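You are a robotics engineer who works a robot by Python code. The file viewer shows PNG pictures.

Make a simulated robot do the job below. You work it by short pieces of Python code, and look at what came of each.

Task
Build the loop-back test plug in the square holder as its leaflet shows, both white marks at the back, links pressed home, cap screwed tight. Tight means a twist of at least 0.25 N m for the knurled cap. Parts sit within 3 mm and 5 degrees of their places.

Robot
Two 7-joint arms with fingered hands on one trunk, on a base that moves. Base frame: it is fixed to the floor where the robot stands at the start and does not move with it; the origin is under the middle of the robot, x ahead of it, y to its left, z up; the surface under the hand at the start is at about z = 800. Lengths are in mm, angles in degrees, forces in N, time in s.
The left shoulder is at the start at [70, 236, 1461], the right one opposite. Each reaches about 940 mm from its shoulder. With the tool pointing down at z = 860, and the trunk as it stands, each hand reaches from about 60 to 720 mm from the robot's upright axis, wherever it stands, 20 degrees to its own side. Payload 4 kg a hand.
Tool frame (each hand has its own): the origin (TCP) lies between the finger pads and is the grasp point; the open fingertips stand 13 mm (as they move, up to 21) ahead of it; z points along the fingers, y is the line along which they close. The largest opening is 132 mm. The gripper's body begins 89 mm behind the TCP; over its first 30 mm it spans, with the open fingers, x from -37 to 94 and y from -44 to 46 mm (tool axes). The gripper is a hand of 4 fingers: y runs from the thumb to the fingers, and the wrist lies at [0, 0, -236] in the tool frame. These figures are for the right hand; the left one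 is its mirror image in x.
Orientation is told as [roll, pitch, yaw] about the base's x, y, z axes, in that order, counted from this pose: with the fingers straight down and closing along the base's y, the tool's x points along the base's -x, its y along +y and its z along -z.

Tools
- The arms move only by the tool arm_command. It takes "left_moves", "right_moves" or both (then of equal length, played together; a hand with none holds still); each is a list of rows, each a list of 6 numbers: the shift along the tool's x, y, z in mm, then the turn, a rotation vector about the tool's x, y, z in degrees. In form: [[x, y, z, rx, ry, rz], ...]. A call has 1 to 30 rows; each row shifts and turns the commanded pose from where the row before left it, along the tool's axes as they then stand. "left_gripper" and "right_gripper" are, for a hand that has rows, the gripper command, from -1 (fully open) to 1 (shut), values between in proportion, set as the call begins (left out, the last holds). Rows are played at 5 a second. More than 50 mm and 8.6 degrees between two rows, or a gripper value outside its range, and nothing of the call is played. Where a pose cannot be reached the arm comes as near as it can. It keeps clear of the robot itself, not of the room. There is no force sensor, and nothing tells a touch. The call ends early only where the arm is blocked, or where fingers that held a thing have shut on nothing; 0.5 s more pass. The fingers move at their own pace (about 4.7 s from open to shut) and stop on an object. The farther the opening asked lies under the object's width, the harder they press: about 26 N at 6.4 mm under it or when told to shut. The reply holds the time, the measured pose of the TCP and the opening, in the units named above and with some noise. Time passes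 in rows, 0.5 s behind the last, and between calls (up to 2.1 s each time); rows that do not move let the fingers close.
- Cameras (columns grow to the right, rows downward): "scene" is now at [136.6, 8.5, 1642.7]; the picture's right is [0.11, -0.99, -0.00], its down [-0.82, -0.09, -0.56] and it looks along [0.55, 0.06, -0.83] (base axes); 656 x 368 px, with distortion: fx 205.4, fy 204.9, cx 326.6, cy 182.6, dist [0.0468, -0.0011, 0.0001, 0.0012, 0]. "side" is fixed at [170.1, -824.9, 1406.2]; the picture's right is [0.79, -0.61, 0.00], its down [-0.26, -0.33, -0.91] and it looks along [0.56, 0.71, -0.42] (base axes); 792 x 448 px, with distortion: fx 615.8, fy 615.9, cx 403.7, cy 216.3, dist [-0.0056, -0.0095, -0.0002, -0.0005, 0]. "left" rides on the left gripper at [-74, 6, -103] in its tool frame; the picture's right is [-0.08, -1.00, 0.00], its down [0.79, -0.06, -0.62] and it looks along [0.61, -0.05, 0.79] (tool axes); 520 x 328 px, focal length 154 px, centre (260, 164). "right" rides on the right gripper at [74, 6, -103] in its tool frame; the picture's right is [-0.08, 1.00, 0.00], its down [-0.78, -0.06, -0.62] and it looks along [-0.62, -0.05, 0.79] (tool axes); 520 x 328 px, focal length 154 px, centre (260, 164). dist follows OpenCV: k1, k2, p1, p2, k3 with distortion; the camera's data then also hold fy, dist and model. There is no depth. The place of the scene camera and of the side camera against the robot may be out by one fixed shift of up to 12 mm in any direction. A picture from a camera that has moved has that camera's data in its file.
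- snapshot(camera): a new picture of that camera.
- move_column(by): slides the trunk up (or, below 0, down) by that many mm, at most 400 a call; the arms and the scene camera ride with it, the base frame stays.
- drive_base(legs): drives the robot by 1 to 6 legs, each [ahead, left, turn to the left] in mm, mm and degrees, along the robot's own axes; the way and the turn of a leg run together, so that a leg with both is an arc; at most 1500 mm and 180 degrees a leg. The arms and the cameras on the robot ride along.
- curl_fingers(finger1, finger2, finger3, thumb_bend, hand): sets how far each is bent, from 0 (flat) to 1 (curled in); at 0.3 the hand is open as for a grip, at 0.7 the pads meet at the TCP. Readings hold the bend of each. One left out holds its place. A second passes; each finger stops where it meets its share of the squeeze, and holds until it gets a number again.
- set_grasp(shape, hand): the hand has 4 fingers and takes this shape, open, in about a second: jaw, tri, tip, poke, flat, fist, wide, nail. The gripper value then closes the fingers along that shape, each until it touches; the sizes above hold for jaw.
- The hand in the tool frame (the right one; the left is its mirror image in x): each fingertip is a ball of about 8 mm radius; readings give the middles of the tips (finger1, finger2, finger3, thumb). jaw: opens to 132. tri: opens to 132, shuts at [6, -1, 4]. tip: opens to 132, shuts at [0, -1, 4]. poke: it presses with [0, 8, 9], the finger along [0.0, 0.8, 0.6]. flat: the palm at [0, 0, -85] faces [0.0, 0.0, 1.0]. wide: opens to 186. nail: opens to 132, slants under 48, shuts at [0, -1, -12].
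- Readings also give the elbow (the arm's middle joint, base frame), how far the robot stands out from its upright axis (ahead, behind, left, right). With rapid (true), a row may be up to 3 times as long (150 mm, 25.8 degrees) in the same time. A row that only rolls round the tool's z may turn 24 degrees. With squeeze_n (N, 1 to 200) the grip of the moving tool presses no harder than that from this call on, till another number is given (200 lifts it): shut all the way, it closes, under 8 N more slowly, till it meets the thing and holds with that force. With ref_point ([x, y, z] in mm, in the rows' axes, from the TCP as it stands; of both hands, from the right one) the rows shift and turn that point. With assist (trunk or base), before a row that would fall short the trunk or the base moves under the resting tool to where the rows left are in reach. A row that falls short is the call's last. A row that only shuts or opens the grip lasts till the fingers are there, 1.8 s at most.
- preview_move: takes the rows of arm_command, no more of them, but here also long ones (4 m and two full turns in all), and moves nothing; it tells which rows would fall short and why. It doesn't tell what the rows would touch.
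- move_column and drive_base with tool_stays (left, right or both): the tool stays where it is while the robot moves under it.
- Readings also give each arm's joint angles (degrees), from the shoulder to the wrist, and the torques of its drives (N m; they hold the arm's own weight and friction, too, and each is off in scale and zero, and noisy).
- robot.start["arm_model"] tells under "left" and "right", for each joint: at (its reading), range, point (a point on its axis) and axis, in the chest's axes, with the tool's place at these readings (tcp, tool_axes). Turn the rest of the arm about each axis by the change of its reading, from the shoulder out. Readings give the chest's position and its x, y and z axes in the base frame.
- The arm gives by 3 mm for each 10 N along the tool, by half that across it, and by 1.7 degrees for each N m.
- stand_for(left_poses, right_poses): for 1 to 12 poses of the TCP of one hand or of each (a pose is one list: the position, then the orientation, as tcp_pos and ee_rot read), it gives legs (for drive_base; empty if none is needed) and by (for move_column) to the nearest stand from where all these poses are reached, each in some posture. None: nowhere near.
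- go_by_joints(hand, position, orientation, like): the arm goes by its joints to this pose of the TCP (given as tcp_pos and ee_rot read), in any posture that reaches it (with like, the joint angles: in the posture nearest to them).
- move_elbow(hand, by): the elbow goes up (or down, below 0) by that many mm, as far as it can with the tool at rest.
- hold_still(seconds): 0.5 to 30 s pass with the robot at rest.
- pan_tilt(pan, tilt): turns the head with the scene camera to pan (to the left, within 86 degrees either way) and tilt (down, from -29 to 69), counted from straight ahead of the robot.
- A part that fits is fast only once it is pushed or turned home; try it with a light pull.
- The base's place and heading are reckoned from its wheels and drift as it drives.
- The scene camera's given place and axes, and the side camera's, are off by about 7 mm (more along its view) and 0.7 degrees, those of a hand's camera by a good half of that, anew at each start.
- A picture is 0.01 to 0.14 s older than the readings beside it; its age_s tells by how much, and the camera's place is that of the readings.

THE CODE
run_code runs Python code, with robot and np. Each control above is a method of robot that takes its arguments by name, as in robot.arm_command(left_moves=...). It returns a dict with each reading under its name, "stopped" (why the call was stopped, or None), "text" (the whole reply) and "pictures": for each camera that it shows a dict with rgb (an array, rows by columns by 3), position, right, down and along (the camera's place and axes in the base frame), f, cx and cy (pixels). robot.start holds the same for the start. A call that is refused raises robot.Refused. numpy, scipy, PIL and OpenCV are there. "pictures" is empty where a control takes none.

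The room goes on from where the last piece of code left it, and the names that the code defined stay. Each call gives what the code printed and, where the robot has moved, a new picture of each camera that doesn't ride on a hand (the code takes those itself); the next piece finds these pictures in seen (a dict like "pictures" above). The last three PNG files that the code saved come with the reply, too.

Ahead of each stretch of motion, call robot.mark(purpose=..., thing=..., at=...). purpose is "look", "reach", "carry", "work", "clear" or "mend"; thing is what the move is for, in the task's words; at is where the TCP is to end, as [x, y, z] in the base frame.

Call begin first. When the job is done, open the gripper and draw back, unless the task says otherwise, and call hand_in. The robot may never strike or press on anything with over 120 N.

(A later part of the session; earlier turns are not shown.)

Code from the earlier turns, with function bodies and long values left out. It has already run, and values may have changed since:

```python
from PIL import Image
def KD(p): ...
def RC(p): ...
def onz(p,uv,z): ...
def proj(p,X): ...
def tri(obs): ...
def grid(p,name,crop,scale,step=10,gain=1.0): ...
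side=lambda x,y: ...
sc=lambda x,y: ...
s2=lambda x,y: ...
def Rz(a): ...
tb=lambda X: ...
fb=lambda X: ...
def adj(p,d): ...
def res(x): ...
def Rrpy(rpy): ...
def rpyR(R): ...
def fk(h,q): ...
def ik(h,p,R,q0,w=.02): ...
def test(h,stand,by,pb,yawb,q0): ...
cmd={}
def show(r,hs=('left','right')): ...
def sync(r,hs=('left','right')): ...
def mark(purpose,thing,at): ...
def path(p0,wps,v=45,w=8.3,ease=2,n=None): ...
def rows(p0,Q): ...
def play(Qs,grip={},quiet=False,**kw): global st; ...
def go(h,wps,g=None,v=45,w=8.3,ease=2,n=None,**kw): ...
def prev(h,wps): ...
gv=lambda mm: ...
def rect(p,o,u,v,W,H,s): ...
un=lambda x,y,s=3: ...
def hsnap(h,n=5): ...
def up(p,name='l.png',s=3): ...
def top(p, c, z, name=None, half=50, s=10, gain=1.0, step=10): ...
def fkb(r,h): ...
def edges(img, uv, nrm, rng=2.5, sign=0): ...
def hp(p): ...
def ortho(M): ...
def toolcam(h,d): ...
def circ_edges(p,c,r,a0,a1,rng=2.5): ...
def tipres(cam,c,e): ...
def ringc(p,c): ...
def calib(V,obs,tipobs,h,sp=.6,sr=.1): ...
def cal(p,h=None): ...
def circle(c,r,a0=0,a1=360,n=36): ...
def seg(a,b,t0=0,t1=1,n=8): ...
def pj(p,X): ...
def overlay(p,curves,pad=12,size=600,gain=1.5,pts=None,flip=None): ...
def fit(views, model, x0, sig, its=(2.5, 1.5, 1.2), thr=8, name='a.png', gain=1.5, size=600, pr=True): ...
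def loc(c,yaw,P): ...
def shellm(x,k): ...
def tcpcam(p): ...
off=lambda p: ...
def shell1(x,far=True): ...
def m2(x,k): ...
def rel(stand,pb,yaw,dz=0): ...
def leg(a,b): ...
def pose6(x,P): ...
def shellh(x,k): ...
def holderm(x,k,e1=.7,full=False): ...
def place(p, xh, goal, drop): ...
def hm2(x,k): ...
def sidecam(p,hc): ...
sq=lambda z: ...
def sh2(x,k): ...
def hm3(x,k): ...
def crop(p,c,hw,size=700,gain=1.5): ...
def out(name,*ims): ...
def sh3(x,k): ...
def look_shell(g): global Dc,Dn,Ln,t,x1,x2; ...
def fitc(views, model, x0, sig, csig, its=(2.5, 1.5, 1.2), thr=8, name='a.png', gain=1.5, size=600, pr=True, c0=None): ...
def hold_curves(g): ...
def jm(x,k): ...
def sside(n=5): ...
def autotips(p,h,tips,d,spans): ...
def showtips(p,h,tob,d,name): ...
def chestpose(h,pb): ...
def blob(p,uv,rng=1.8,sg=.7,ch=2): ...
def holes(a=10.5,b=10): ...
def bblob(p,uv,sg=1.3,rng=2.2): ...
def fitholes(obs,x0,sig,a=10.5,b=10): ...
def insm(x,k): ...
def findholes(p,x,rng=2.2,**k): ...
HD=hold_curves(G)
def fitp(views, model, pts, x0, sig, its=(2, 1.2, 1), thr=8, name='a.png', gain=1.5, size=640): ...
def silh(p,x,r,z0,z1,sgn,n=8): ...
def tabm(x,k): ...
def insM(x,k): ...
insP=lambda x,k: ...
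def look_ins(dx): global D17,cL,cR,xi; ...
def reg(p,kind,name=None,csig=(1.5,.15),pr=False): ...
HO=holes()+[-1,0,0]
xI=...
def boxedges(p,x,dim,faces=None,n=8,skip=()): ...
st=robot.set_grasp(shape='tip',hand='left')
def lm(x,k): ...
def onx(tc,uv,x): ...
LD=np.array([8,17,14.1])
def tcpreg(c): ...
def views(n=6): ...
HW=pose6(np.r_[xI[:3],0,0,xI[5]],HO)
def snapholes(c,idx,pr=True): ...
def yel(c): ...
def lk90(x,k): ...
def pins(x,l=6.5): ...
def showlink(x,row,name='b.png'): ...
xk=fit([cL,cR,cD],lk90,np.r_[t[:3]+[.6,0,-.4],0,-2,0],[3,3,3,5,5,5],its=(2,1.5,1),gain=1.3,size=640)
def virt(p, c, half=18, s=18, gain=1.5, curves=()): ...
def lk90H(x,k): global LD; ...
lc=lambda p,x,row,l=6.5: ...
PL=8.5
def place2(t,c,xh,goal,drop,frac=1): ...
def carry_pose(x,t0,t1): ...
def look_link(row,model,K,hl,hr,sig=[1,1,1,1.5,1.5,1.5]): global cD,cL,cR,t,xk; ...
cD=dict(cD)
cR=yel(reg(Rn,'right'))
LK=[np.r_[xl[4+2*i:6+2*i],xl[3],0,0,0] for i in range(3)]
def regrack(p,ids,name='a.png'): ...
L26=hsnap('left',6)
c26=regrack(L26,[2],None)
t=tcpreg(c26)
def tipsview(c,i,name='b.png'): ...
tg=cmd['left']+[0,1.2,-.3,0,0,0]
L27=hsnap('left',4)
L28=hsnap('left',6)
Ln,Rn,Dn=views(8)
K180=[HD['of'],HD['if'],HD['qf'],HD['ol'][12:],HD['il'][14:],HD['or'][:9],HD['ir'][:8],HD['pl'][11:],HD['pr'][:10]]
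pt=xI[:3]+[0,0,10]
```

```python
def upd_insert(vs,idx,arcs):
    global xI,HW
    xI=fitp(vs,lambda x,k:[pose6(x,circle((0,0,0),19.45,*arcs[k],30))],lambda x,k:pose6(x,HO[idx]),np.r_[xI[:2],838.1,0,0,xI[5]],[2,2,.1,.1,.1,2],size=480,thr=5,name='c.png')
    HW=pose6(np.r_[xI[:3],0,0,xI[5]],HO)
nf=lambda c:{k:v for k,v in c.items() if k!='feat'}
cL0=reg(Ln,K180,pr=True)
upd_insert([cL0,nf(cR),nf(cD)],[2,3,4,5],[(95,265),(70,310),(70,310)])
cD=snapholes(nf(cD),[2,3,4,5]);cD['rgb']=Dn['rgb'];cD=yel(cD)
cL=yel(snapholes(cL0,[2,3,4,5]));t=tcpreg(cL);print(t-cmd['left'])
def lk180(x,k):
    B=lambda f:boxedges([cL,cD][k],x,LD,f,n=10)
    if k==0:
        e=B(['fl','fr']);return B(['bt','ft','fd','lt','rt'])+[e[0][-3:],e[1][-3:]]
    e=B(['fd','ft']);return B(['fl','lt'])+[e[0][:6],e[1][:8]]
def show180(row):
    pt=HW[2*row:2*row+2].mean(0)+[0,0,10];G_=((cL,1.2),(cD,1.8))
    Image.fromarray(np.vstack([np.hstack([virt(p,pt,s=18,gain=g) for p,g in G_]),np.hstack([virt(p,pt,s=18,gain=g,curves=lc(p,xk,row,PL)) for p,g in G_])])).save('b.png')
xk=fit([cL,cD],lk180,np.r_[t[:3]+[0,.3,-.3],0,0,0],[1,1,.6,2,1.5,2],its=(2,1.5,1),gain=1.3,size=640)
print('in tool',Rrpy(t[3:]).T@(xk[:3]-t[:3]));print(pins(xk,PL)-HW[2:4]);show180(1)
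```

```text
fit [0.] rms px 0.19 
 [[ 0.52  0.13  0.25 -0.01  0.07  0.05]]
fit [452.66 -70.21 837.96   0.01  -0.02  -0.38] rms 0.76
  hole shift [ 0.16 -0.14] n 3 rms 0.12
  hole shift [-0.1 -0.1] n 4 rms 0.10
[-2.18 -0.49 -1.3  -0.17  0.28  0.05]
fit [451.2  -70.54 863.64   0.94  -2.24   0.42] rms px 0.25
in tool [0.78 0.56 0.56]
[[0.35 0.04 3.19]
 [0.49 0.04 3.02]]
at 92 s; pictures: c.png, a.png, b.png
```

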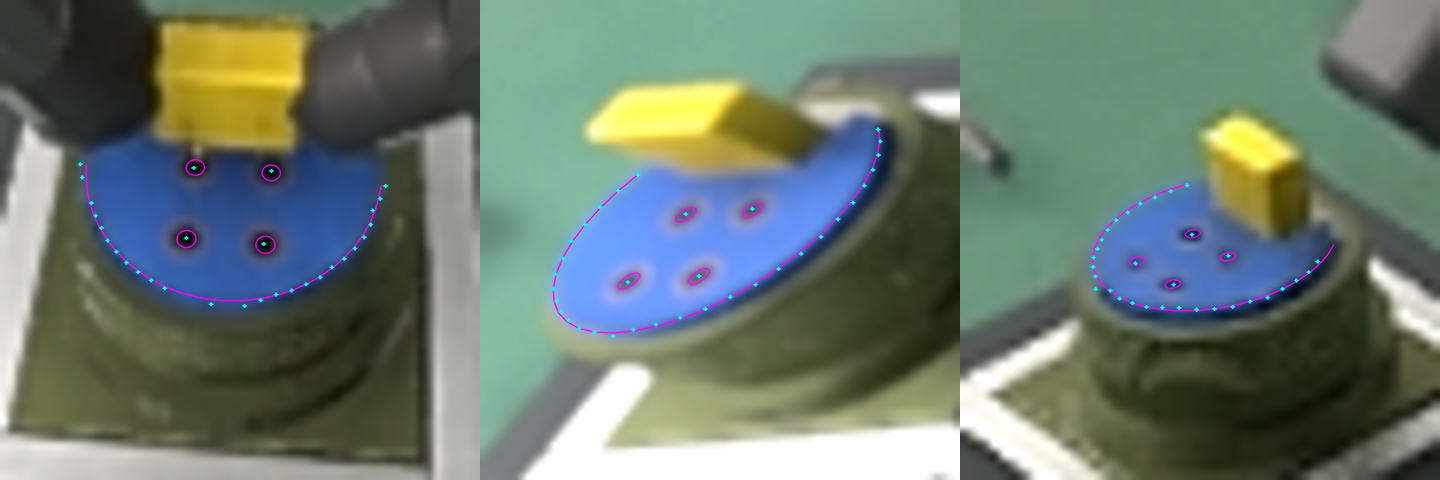

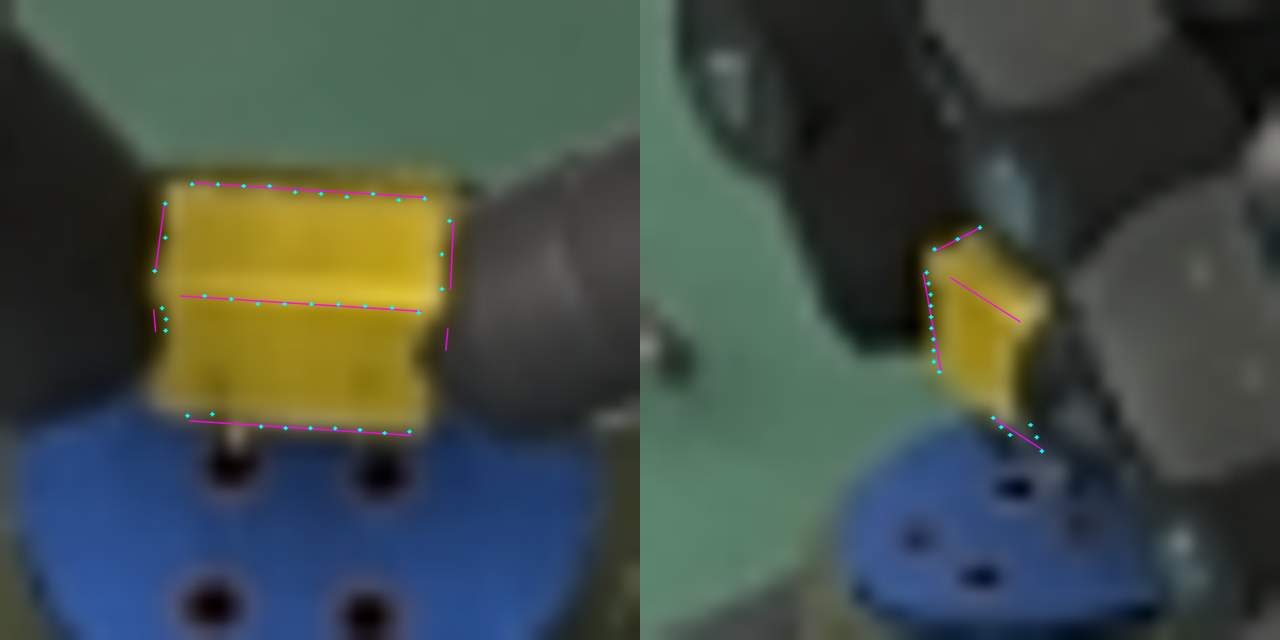

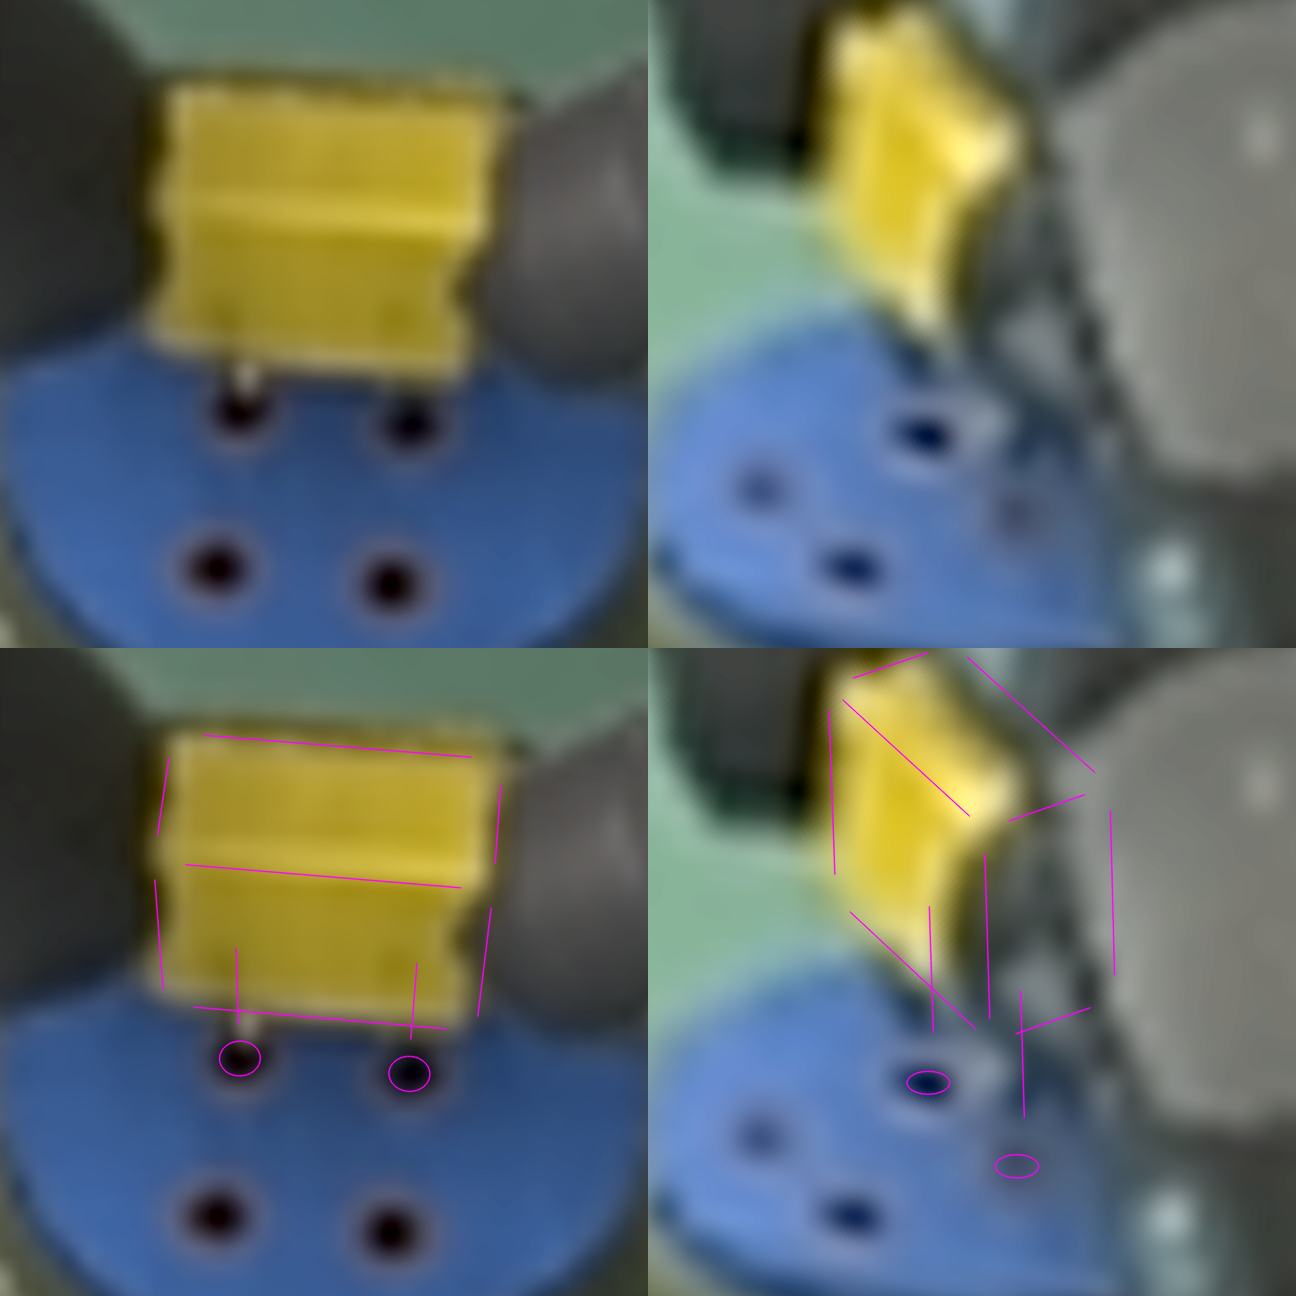

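```python
def look180(row,hl):
    global cL,cD,xk,t
    Ln=hsnap('left',8);Dn=sside(8)
    c=reg(Ln,K180);cL=yel(snapholes(c,hl) if hl else c);cD=dict(cD);cD['rgb']=Dn['rgb'];cD=yel(cD)
    t1=tcpreg(cL);print('tcp-cmd',t1-cmd['left']);xp=carry_pose(xk,t,t1);t=t1;print('carried',xp,'\n',pins(xp,PL)-HW[2*row:2*row+2])
    xk=fit([cL,cD],lk180,xp,[1,1,.6,1.5,1.5,1.5],its=(1.5,1.2,1),name=None)
    print(pins(xk,PL)-HW[2*row:2*row+2],'gap under link %.2f'%(xk[2]-LD[2]-HW[0,2]));show180(row)
c=cmd['left'].copy()
mark('work','second link',c+[0,0,-12,0,0,0])
play({'left':np.array([c+[0,0,-z,0,0,-.5] for z in (1.5,2.8,3.8,4.8,5.8)])})
look180(1,[4,5])
```

```text
t 93.7 stopped: None base [202.5, -208.5, 15.5] chest [208.9, -206.4, 1412.1]
left tcp(bench) [452.49 -69.31 858.8 ] [   0.1    0.  -180.4] cmd [452.6 -69.5 859.7   0.    0.  179.5] gap 14.7 
   q [66.2, 36.1, -114.3, 118.6, -63.4, -35.0, 73.6] tau [12.69, 3.61, 4.18, 3.4, 0.05, -0.12, -0.04] elbow [ 466.  199. 1278.] 
   tips [[-23.5, 87.2, -0.2], [-0.1, 14.6, 3.8], [23.2, 79.0, 3.2], [-0.7, -15.0, 3.5]] [0.16, 0.66, 0.25, 0.66]
  hole shift [-0.66 -0.26] n 2 rms 0.07
tcp-cmd [-1.71 -0.55 -1.28 -0.02  0.08  0.11]
carried [451.66 -70.62 857.87   0.8   -2.04  -0.02] 
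 [[ 0.78 -0.1  -2.6 ]
 [ 0.84 -0.1  -2.74]]
fit [451.6  -70.64 857.87   1.55  -2.14   0.67] rms px 0.25
[[ 0.68  0.19 -2.53]
 [ 0.88  0.19 -2.8 ]] gap under link 5.81
at 94 s; pictures: scene, side, b.png
```

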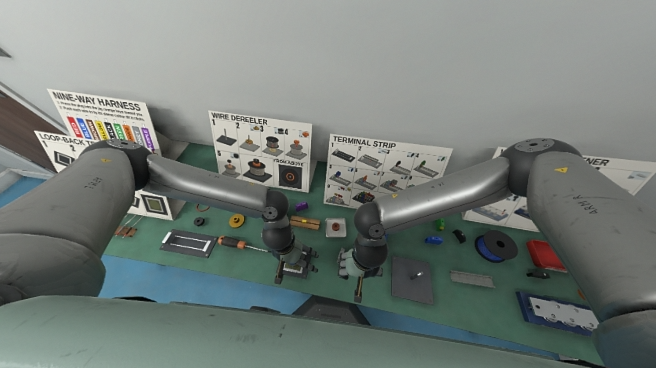

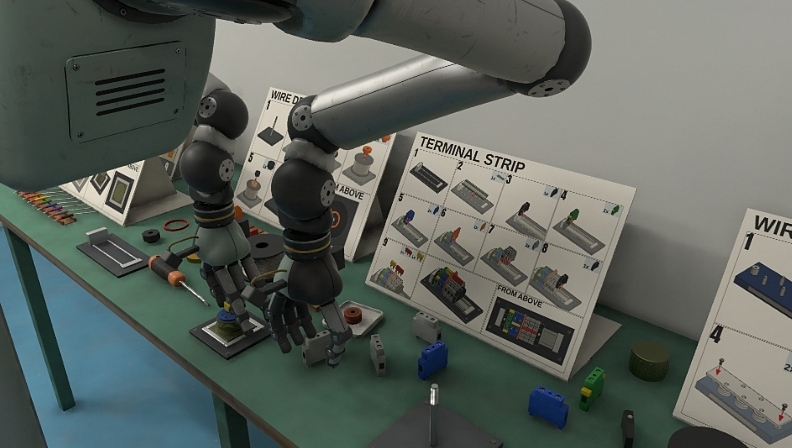

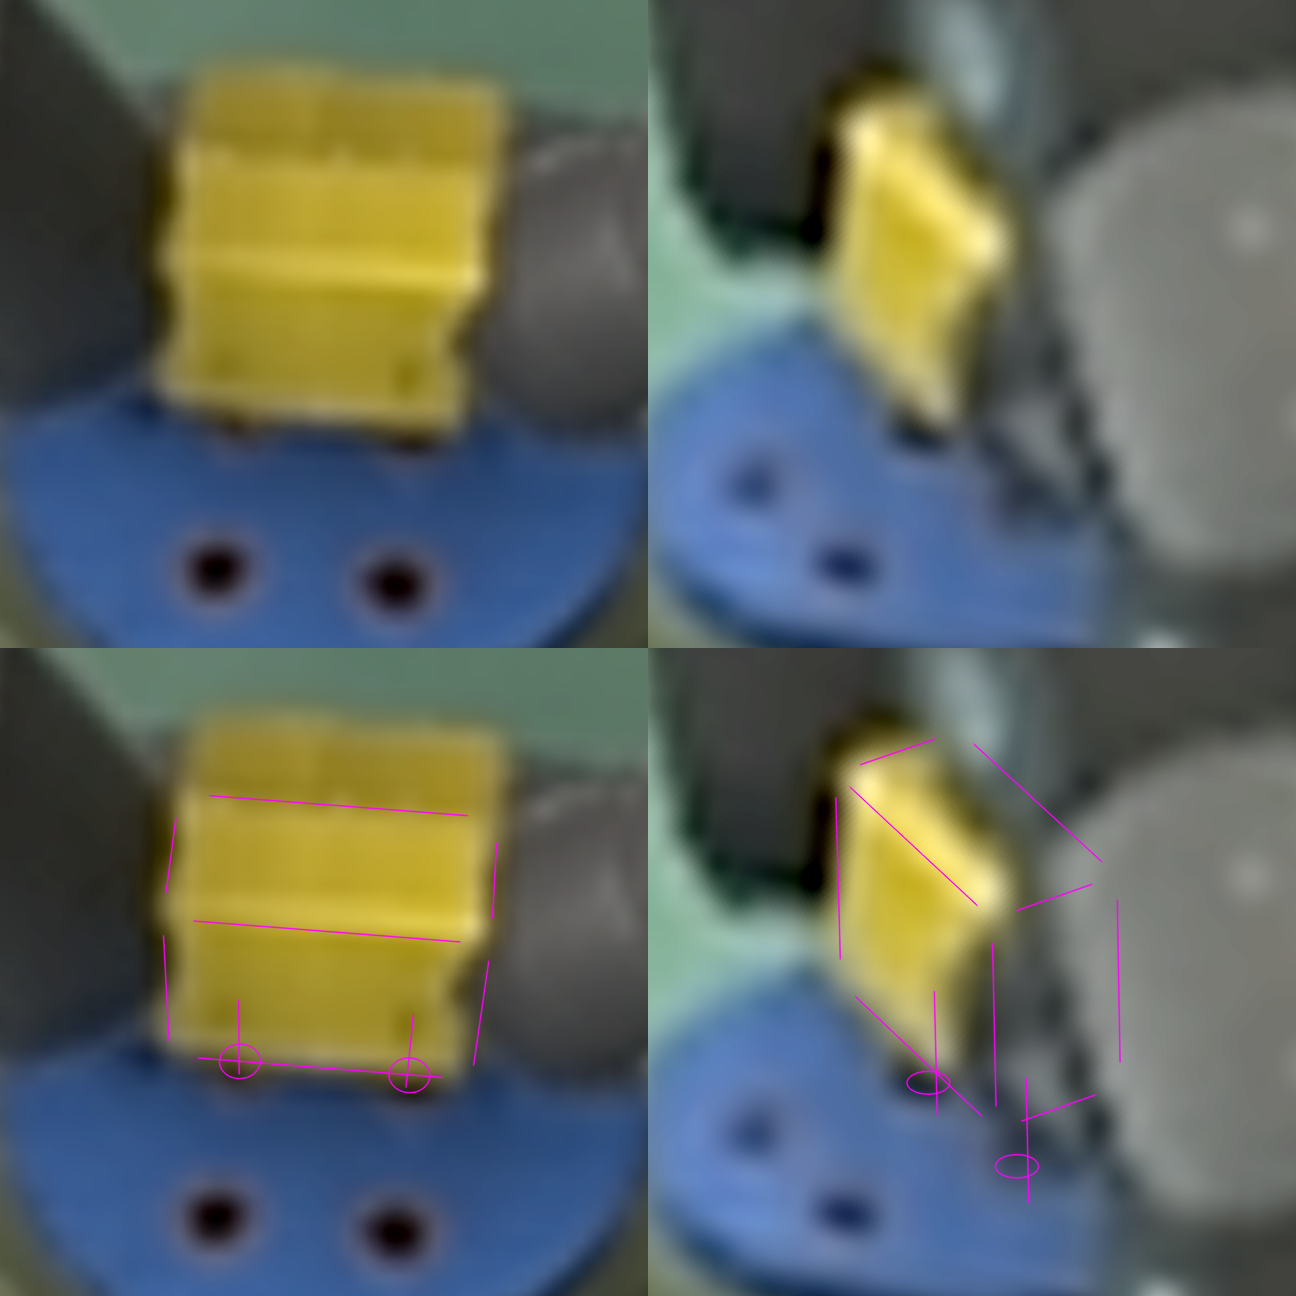

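```python
def press_pull(row,gap,hl):
    c=cmd['left'].copy()
    play({'left':np.array([c+[0,0,-z,0,0,0] for z in (gap*.35,gap*.7,gap+.3,gap+2,gap+3.5,gap+4.6)])})
    look180(row,hl);Lb,Db=cL,cD
    c=cmd['left'].copy()
    play({'left':np.array([c+[0,0,z,0,0,0] for z in (3,5,7)])})
    a=reg(hsnap('left',6),K180);b=dict(cD);b['rgb']=sside(8)['rgb'];print(tcpreg(a)-cmd['left'])
    pt=xI[:3]+[0,0,3]
    Image.fromarray(np.vstack([np.hstack([virt(p,pt,half=30,s=10,gain=1.5) for p in ps]) for ps in ((Lb,Db),(a,b))])).save('c.png')
press_pull(1,5.8,[])
```

```text
t 95.1 stopped: None base [202.4, -208.4, 15.5] chest [208.2, -207.6, 1411.5]
left tcp(bench) [453.05 -68.51 852.2 ] [  -0.1    0.2 -180.3] cmd [452.6 -69.5 849.3   0.    0.  179.5] gap 15.8 
   q [65.5, 35.9, -114.4, 117.4, -62.8, -35.3, 72.6] tau [9.86, 2.3, 2.95, 0.87, 0.39, -0.27, 0.0] elbow [ 466.  196. 1277.] 
   tips [[-23.5, 87.2, -0.2], [-0.1, 14.6, 3.8], [23.2, 79.0, 3.2], [-0.7, -15.0, 3.5]] [0.16, 0.66, 0.25, 0.66]
tcp-cmd [-1.29  0.29  3.57 -0.24  0.25  0.1 ]
carried [452.03 -69.8  852.32   1.77  -2.31   0.66] 
 [[ 1.17  1.12 -8.06]
 [ 1.37  1.12 -8.37]]
fit [452.15 -70.44 852.35   2.02  -2.33   1.65] rms px 0.22
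[[ 1.2   0.58 -8.  ]
 [ 1.57  0.59 -8.36]] gap under link 0.29
t 96.0 stopped: None base [202.5, -208.5, 15.5] chest [209.7, -208.2, 1410.7]
left tcp(bench) [452.55 -69.53 855.5 ] [   0.1    0.1 -180.3] cmd [452.6 -69.5 856.3   0.    0.  179.5] gap 15.6 
   q [65.7, 36.1, -114.2, 118.1, -63.2, -35.2, 73.1] tau [12.89, 3.41, 4.45, 3.91, 0.05, 0.07, -0.03] elbow [ 466.  198. 1280.] 
   tips [[-23.5, 87.2, -0.2], [-0.1, 14.6, 3.8], [23.2, 79.0, 3.2], [-0.7, -15.0, 3.5]] [0.16, 0.66, 0.25, 0.66]
[-1.23 -0.19 -0.72  0.09  0.09  0.16]
at 96 s; pictures: scene, side, b.png, c.png
```

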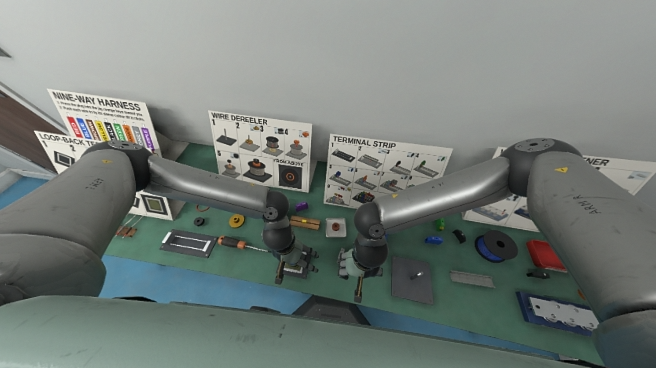

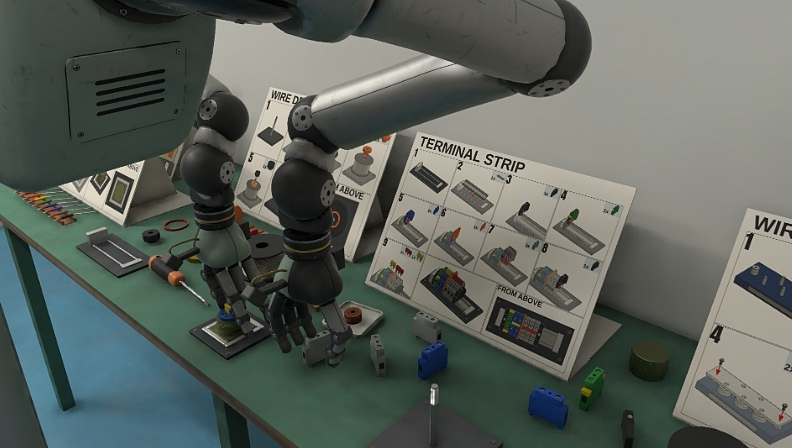

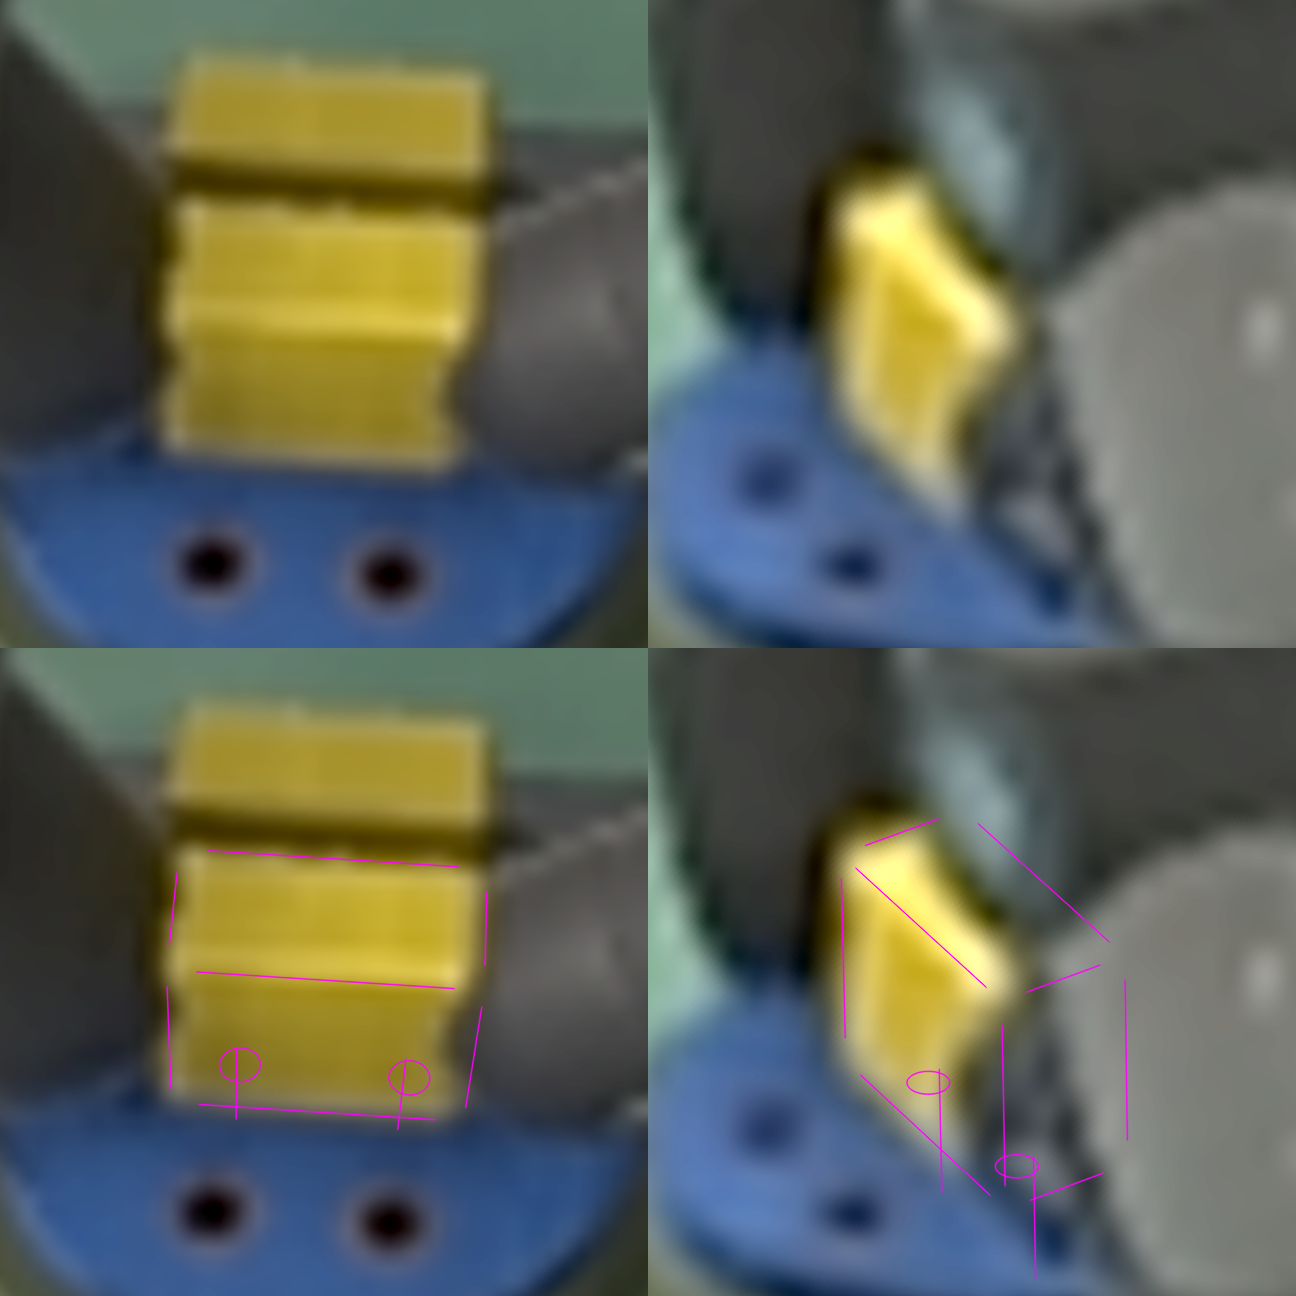

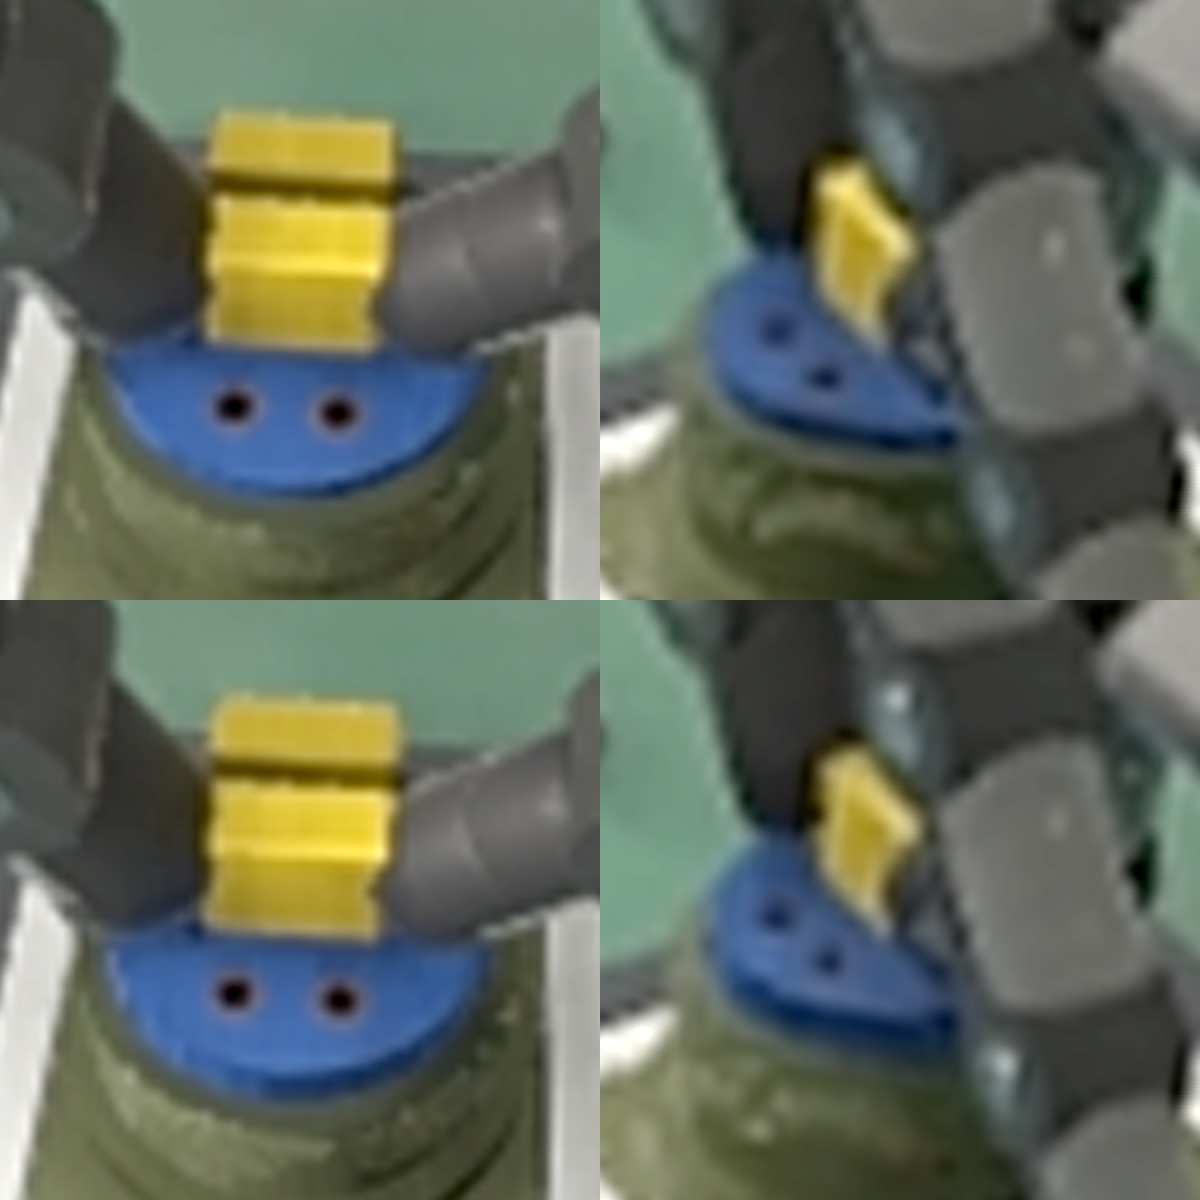

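```python
c=cmd['left'].copy()
play({'left':np.array([c+[0,0,-z,0,0,0] for z in (2,3.4)])},quiet=True)
mark('reach','third link',(602.5,-70.9,826))
c=cmd['left'].copy()
Q=np.r_[[c+[0,0,.6,0,0,0]]*2,path(c,[(454,-69.5,876,180),(520,-70,884,180),(595,-70.5,866,180),(603.2,-70.6,848,180),(603.2,-70.6,833,180)],v=32,ease=2)]
play({'left':Q},{'left':gv(26)})
L29=hsnap('left',6);Rn=hsnap('right',6);Dn=sside(6);c29=regrack(L29,[1],None);print(tcpreg(c29),off(L29))
KR=[HD[q] for q in ['of','or','if','ir','qf','qr']]+[HD['pb'][:10],HD['ob'][:10]]
cR=reg(Rn,'right');cD=nf(cD);cD['rgb']=Dn['rgb']
tipsview(c29,1)
out('a.png',virt(cR,pt,half=32,s=10),virt(cD,pt,half=32,s=10))
```

```text
t 100.1 stopped: None base [202.5, -208.5, 15.5] chest [210.0, -206.5, 1411.9]
left tcp(bench) [604.1  -70.77 831.2 ] [   0.1    0.2 -180. ] cmd [603.2 -70.6 833.    0.    0.  180. ] gap 25.5 
   q [69.2, 27.9, -110.1, 90.3, -59.6, -18.7, 56.6] tau [16.97, 2.57, 5.35, 2.02, 0.09, -0.09, 0.0] elbow [ 499.  154. 1286.] 
   tips [[-22.9, 102.9, -13.3], [0.5, 20.4, 4.4], [22.7, 96.2, -6.1], [0.3, -22.8, 3.0]] [0.01, 0.62, 0.07, 0.62]
fit [0.] rms px 0.39 
 [[-0.37  0.24 -0.14  0.02 -0.01 -0.  ]]
[602.45 -70.72 830.62   0.17  -0.01 179.97] [-0.85  0.27 -2.61  0.16  0.   -0.03]
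at 100 s; pictures: scene, side, b.png, a.png
```

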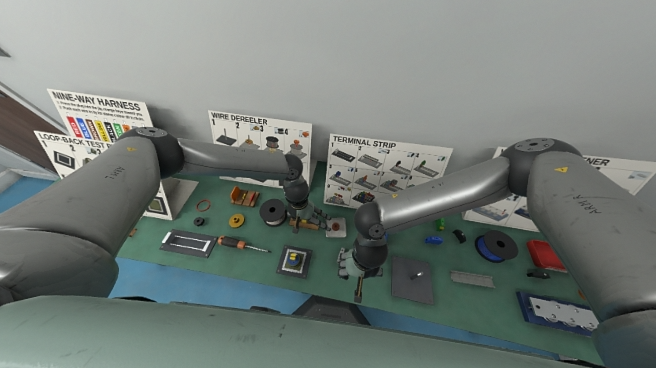

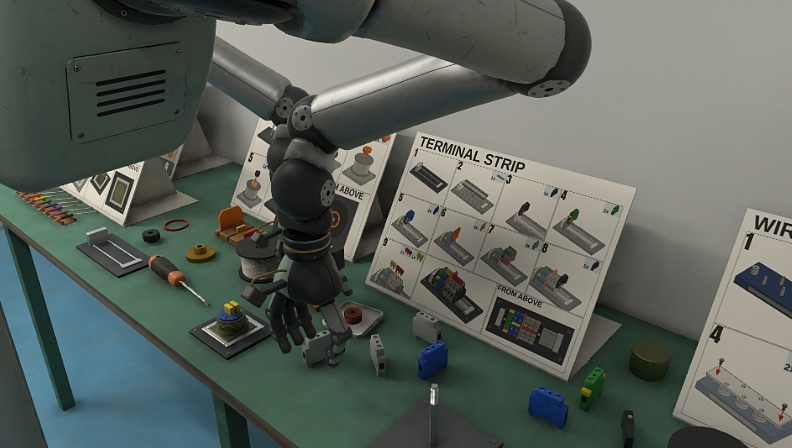

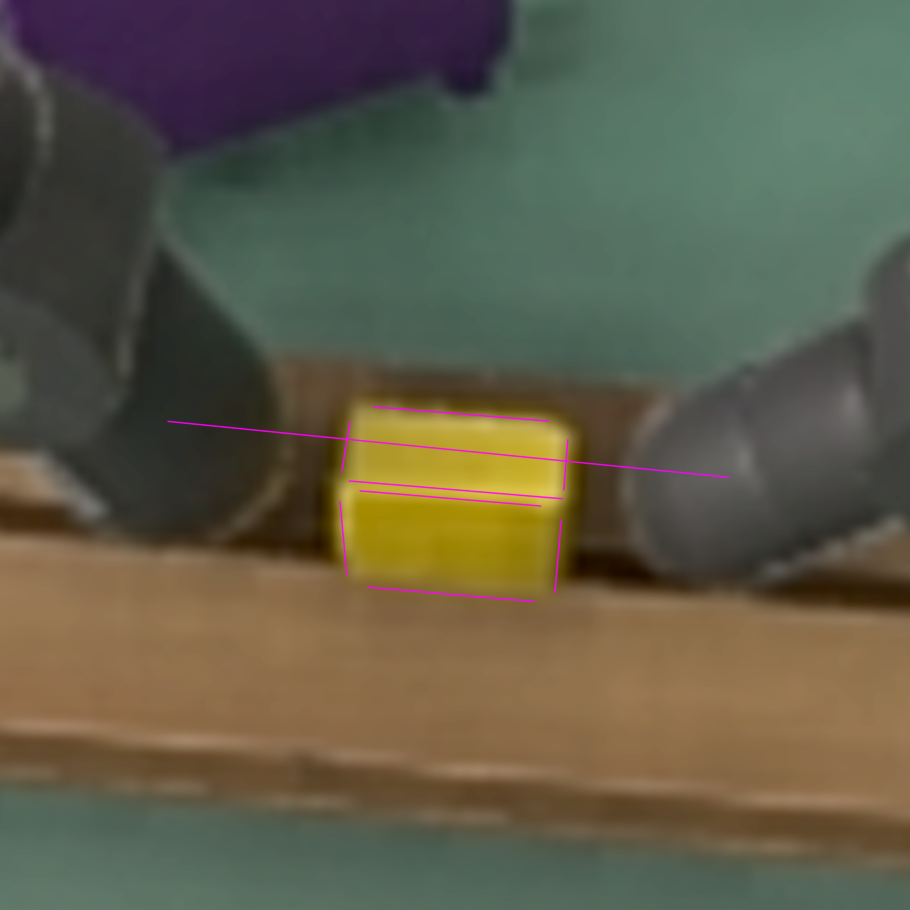

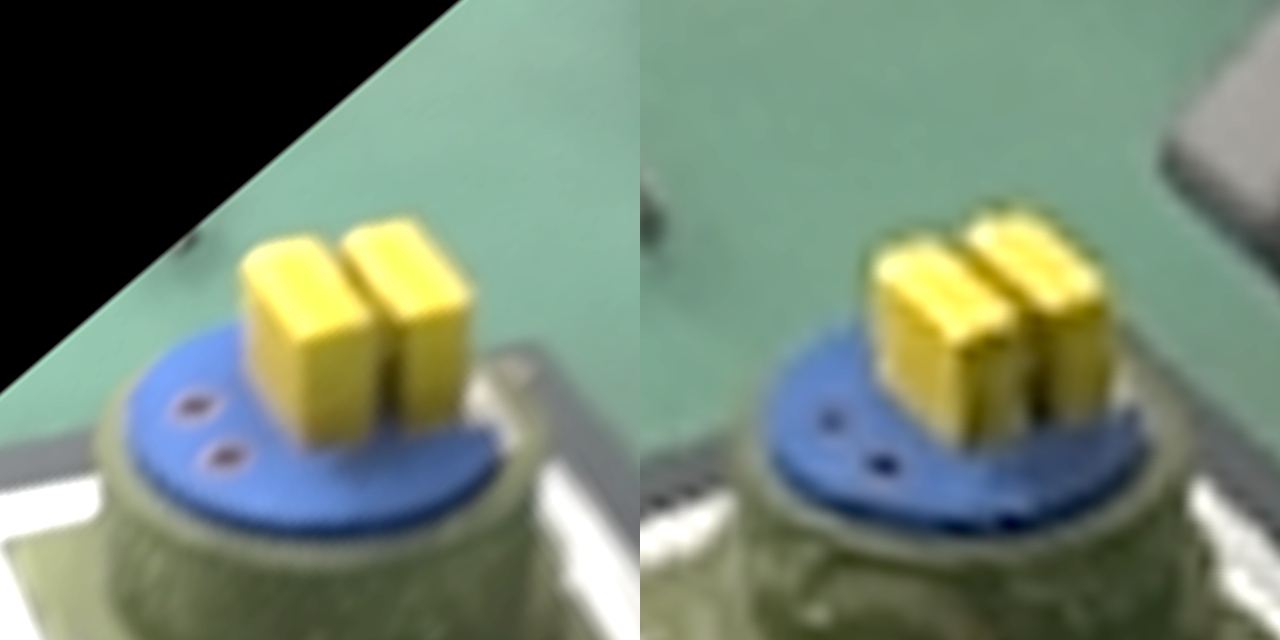

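```python
import inspect
print(cmd)
show(st)
print(HW, LK)
```

```text
{'left': array([603.2, -70.6, 833. ,   0. ,   0. , 180. ]), 'right': array([ 445., -290.,  885.,    0.,    0.,   -0.])}
t 100.1 stopped: None base [202.5, -208.5, 15.5] chest [210.0, -206.5, 1411.9]
left tcp(bench) [604.1  -70.77 831.2 ] [   0.1    0.2 -180. ] cmd [603.2 -70.6 833.    0.    0.  180. ] gap 25.5 
   q [69.2, 27.9, -110.1, 90.3, -59.6, -18.7, 56.6] tau [16.97, 2.57, 5.35, 2.02, 0.09, -0.09, 0.0] elbow [ 499.  154. 1286.] 
   tips [[-22.9, 102.9, -13.3], [0.5, 20.4, 4.4], [22.7, 96.2, -6.1], [0.3, -22.8, 3.0]] [0.01, 0.62, 0.07, 0.62]
right tcp(bench) [ 446.05 -290.04  887.2 ] [0.2 0.2 0.2] cmd [ 445. -290.  885.    0.    0.   -0.] gap 52.2 
   q [73.6, 16.9, -119.2, 120.0, -67.2, -30.1, 105.0] tau [19.03, -0.66, 7.45, 4.81, 0.12, 0.12, -0.04] elbow [ 577. -524. 1304.] 
   tips [[22.6, 34.2, 4.6], [0.7, 34.4, 5.1], [-22.8, 34.0, 4.0], [-0.1, -35.8, 2.7]] [0.54, 0.54, 0.54, 0.54]
[[462.19 -65.28 837.96]
 [462.13 -75.28 837.96]
 [451.69 -65.21 837.96]
 [451.63 -75.21 837.96]
 [441.19 -65.14 837.96]
 [441.13 -75.14 837.96]] [array([602.61, -30.24, 826.17,   0.  ,   0.  ,   0.  ]), array([602.46, -70.21, 826.17,   0.  ,   0.  ,   0.  ]), array([ 602.41, -110.58,  826.17,    0.  ,    0.  ,    0.  ])]
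at 100 s; pictures: none, as the robot has not moved
```

```python
tg=np.array([603.2,-70.6,828.4,0,0,180.])
mark('reach','third link',tg)
go('left',[tg],v=10)
play({'left':np.array([tg]*3)},{'left':1},squeeze_n=14)
Lg=hsnap('left',6)
mark('carry','third link',np.array([442.5,-69.5,865.5]))
go('left',[tg+[0,0,28,0,0,0]],v=10)
Lh=hsnap('left',6)
up(Lh,'a.png')
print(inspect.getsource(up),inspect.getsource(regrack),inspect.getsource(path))
```

```text
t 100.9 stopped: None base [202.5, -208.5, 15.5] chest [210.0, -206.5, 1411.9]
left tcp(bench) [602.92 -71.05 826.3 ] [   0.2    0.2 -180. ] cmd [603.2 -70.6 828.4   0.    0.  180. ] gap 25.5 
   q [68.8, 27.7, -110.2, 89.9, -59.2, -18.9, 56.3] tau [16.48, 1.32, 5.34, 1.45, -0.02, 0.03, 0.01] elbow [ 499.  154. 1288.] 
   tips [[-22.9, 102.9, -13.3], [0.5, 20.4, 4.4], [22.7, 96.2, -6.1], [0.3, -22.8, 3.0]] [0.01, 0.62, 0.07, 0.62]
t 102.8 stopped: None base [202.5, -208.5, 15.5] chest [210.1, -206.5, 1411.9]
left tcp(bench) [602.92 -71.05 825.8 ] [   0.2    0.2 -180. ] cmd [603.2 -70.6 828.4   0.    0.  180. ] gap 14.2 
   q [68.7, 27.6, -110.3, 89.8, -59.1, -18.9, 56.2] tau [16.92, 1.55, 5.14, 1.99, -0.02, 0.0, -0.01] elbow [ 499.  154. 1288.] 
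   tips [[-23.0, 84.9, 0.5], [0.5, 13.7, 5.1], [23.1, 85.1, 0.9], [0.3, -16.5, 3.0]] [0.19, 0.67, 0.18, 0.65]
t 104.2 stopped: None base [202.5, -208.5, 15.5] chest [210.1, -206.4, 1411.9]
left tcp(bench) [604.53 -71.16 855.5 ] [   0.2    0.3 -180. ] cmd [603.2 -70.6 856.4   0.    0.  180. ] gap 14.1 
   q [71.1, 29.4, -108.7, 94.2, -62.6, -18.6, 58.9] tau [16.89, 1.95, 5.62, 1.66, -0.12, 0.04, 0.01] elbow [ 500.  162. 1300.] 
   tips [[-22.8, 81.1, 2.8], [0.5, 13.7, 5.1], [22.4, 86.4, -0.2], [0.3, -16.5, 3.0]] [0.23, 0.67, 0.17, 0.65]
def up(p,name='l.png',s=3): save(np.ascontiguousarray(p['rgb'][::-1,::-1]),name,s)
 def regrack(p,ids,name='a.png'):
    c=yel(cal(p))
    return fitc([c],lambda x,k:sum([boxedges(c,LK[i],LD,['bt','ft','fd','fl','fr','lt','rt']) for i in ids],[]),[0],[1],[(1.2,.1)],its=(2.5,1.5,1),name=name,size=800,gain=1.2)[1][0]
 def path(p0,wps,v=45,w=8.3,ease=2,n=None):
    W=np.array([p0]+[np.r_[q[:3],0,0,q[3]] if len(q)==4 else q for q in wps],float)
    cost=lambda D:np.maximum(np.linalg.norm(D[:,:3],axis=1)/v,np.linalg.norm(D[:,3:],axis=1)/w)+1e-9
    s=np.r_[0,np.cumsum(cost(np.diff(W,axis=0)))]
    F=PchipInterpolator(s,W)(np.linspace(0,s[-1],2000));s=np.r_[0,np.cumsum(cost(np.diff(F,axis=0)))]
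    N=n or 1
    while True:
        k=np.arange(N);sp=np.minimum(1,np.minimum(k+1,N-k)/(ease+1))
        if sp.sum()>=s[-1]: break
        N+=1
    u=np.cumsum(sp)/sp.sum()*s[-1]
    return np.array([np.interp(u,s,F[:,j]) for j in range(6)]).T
at 104 s; pictures: scene, side, a.png
```

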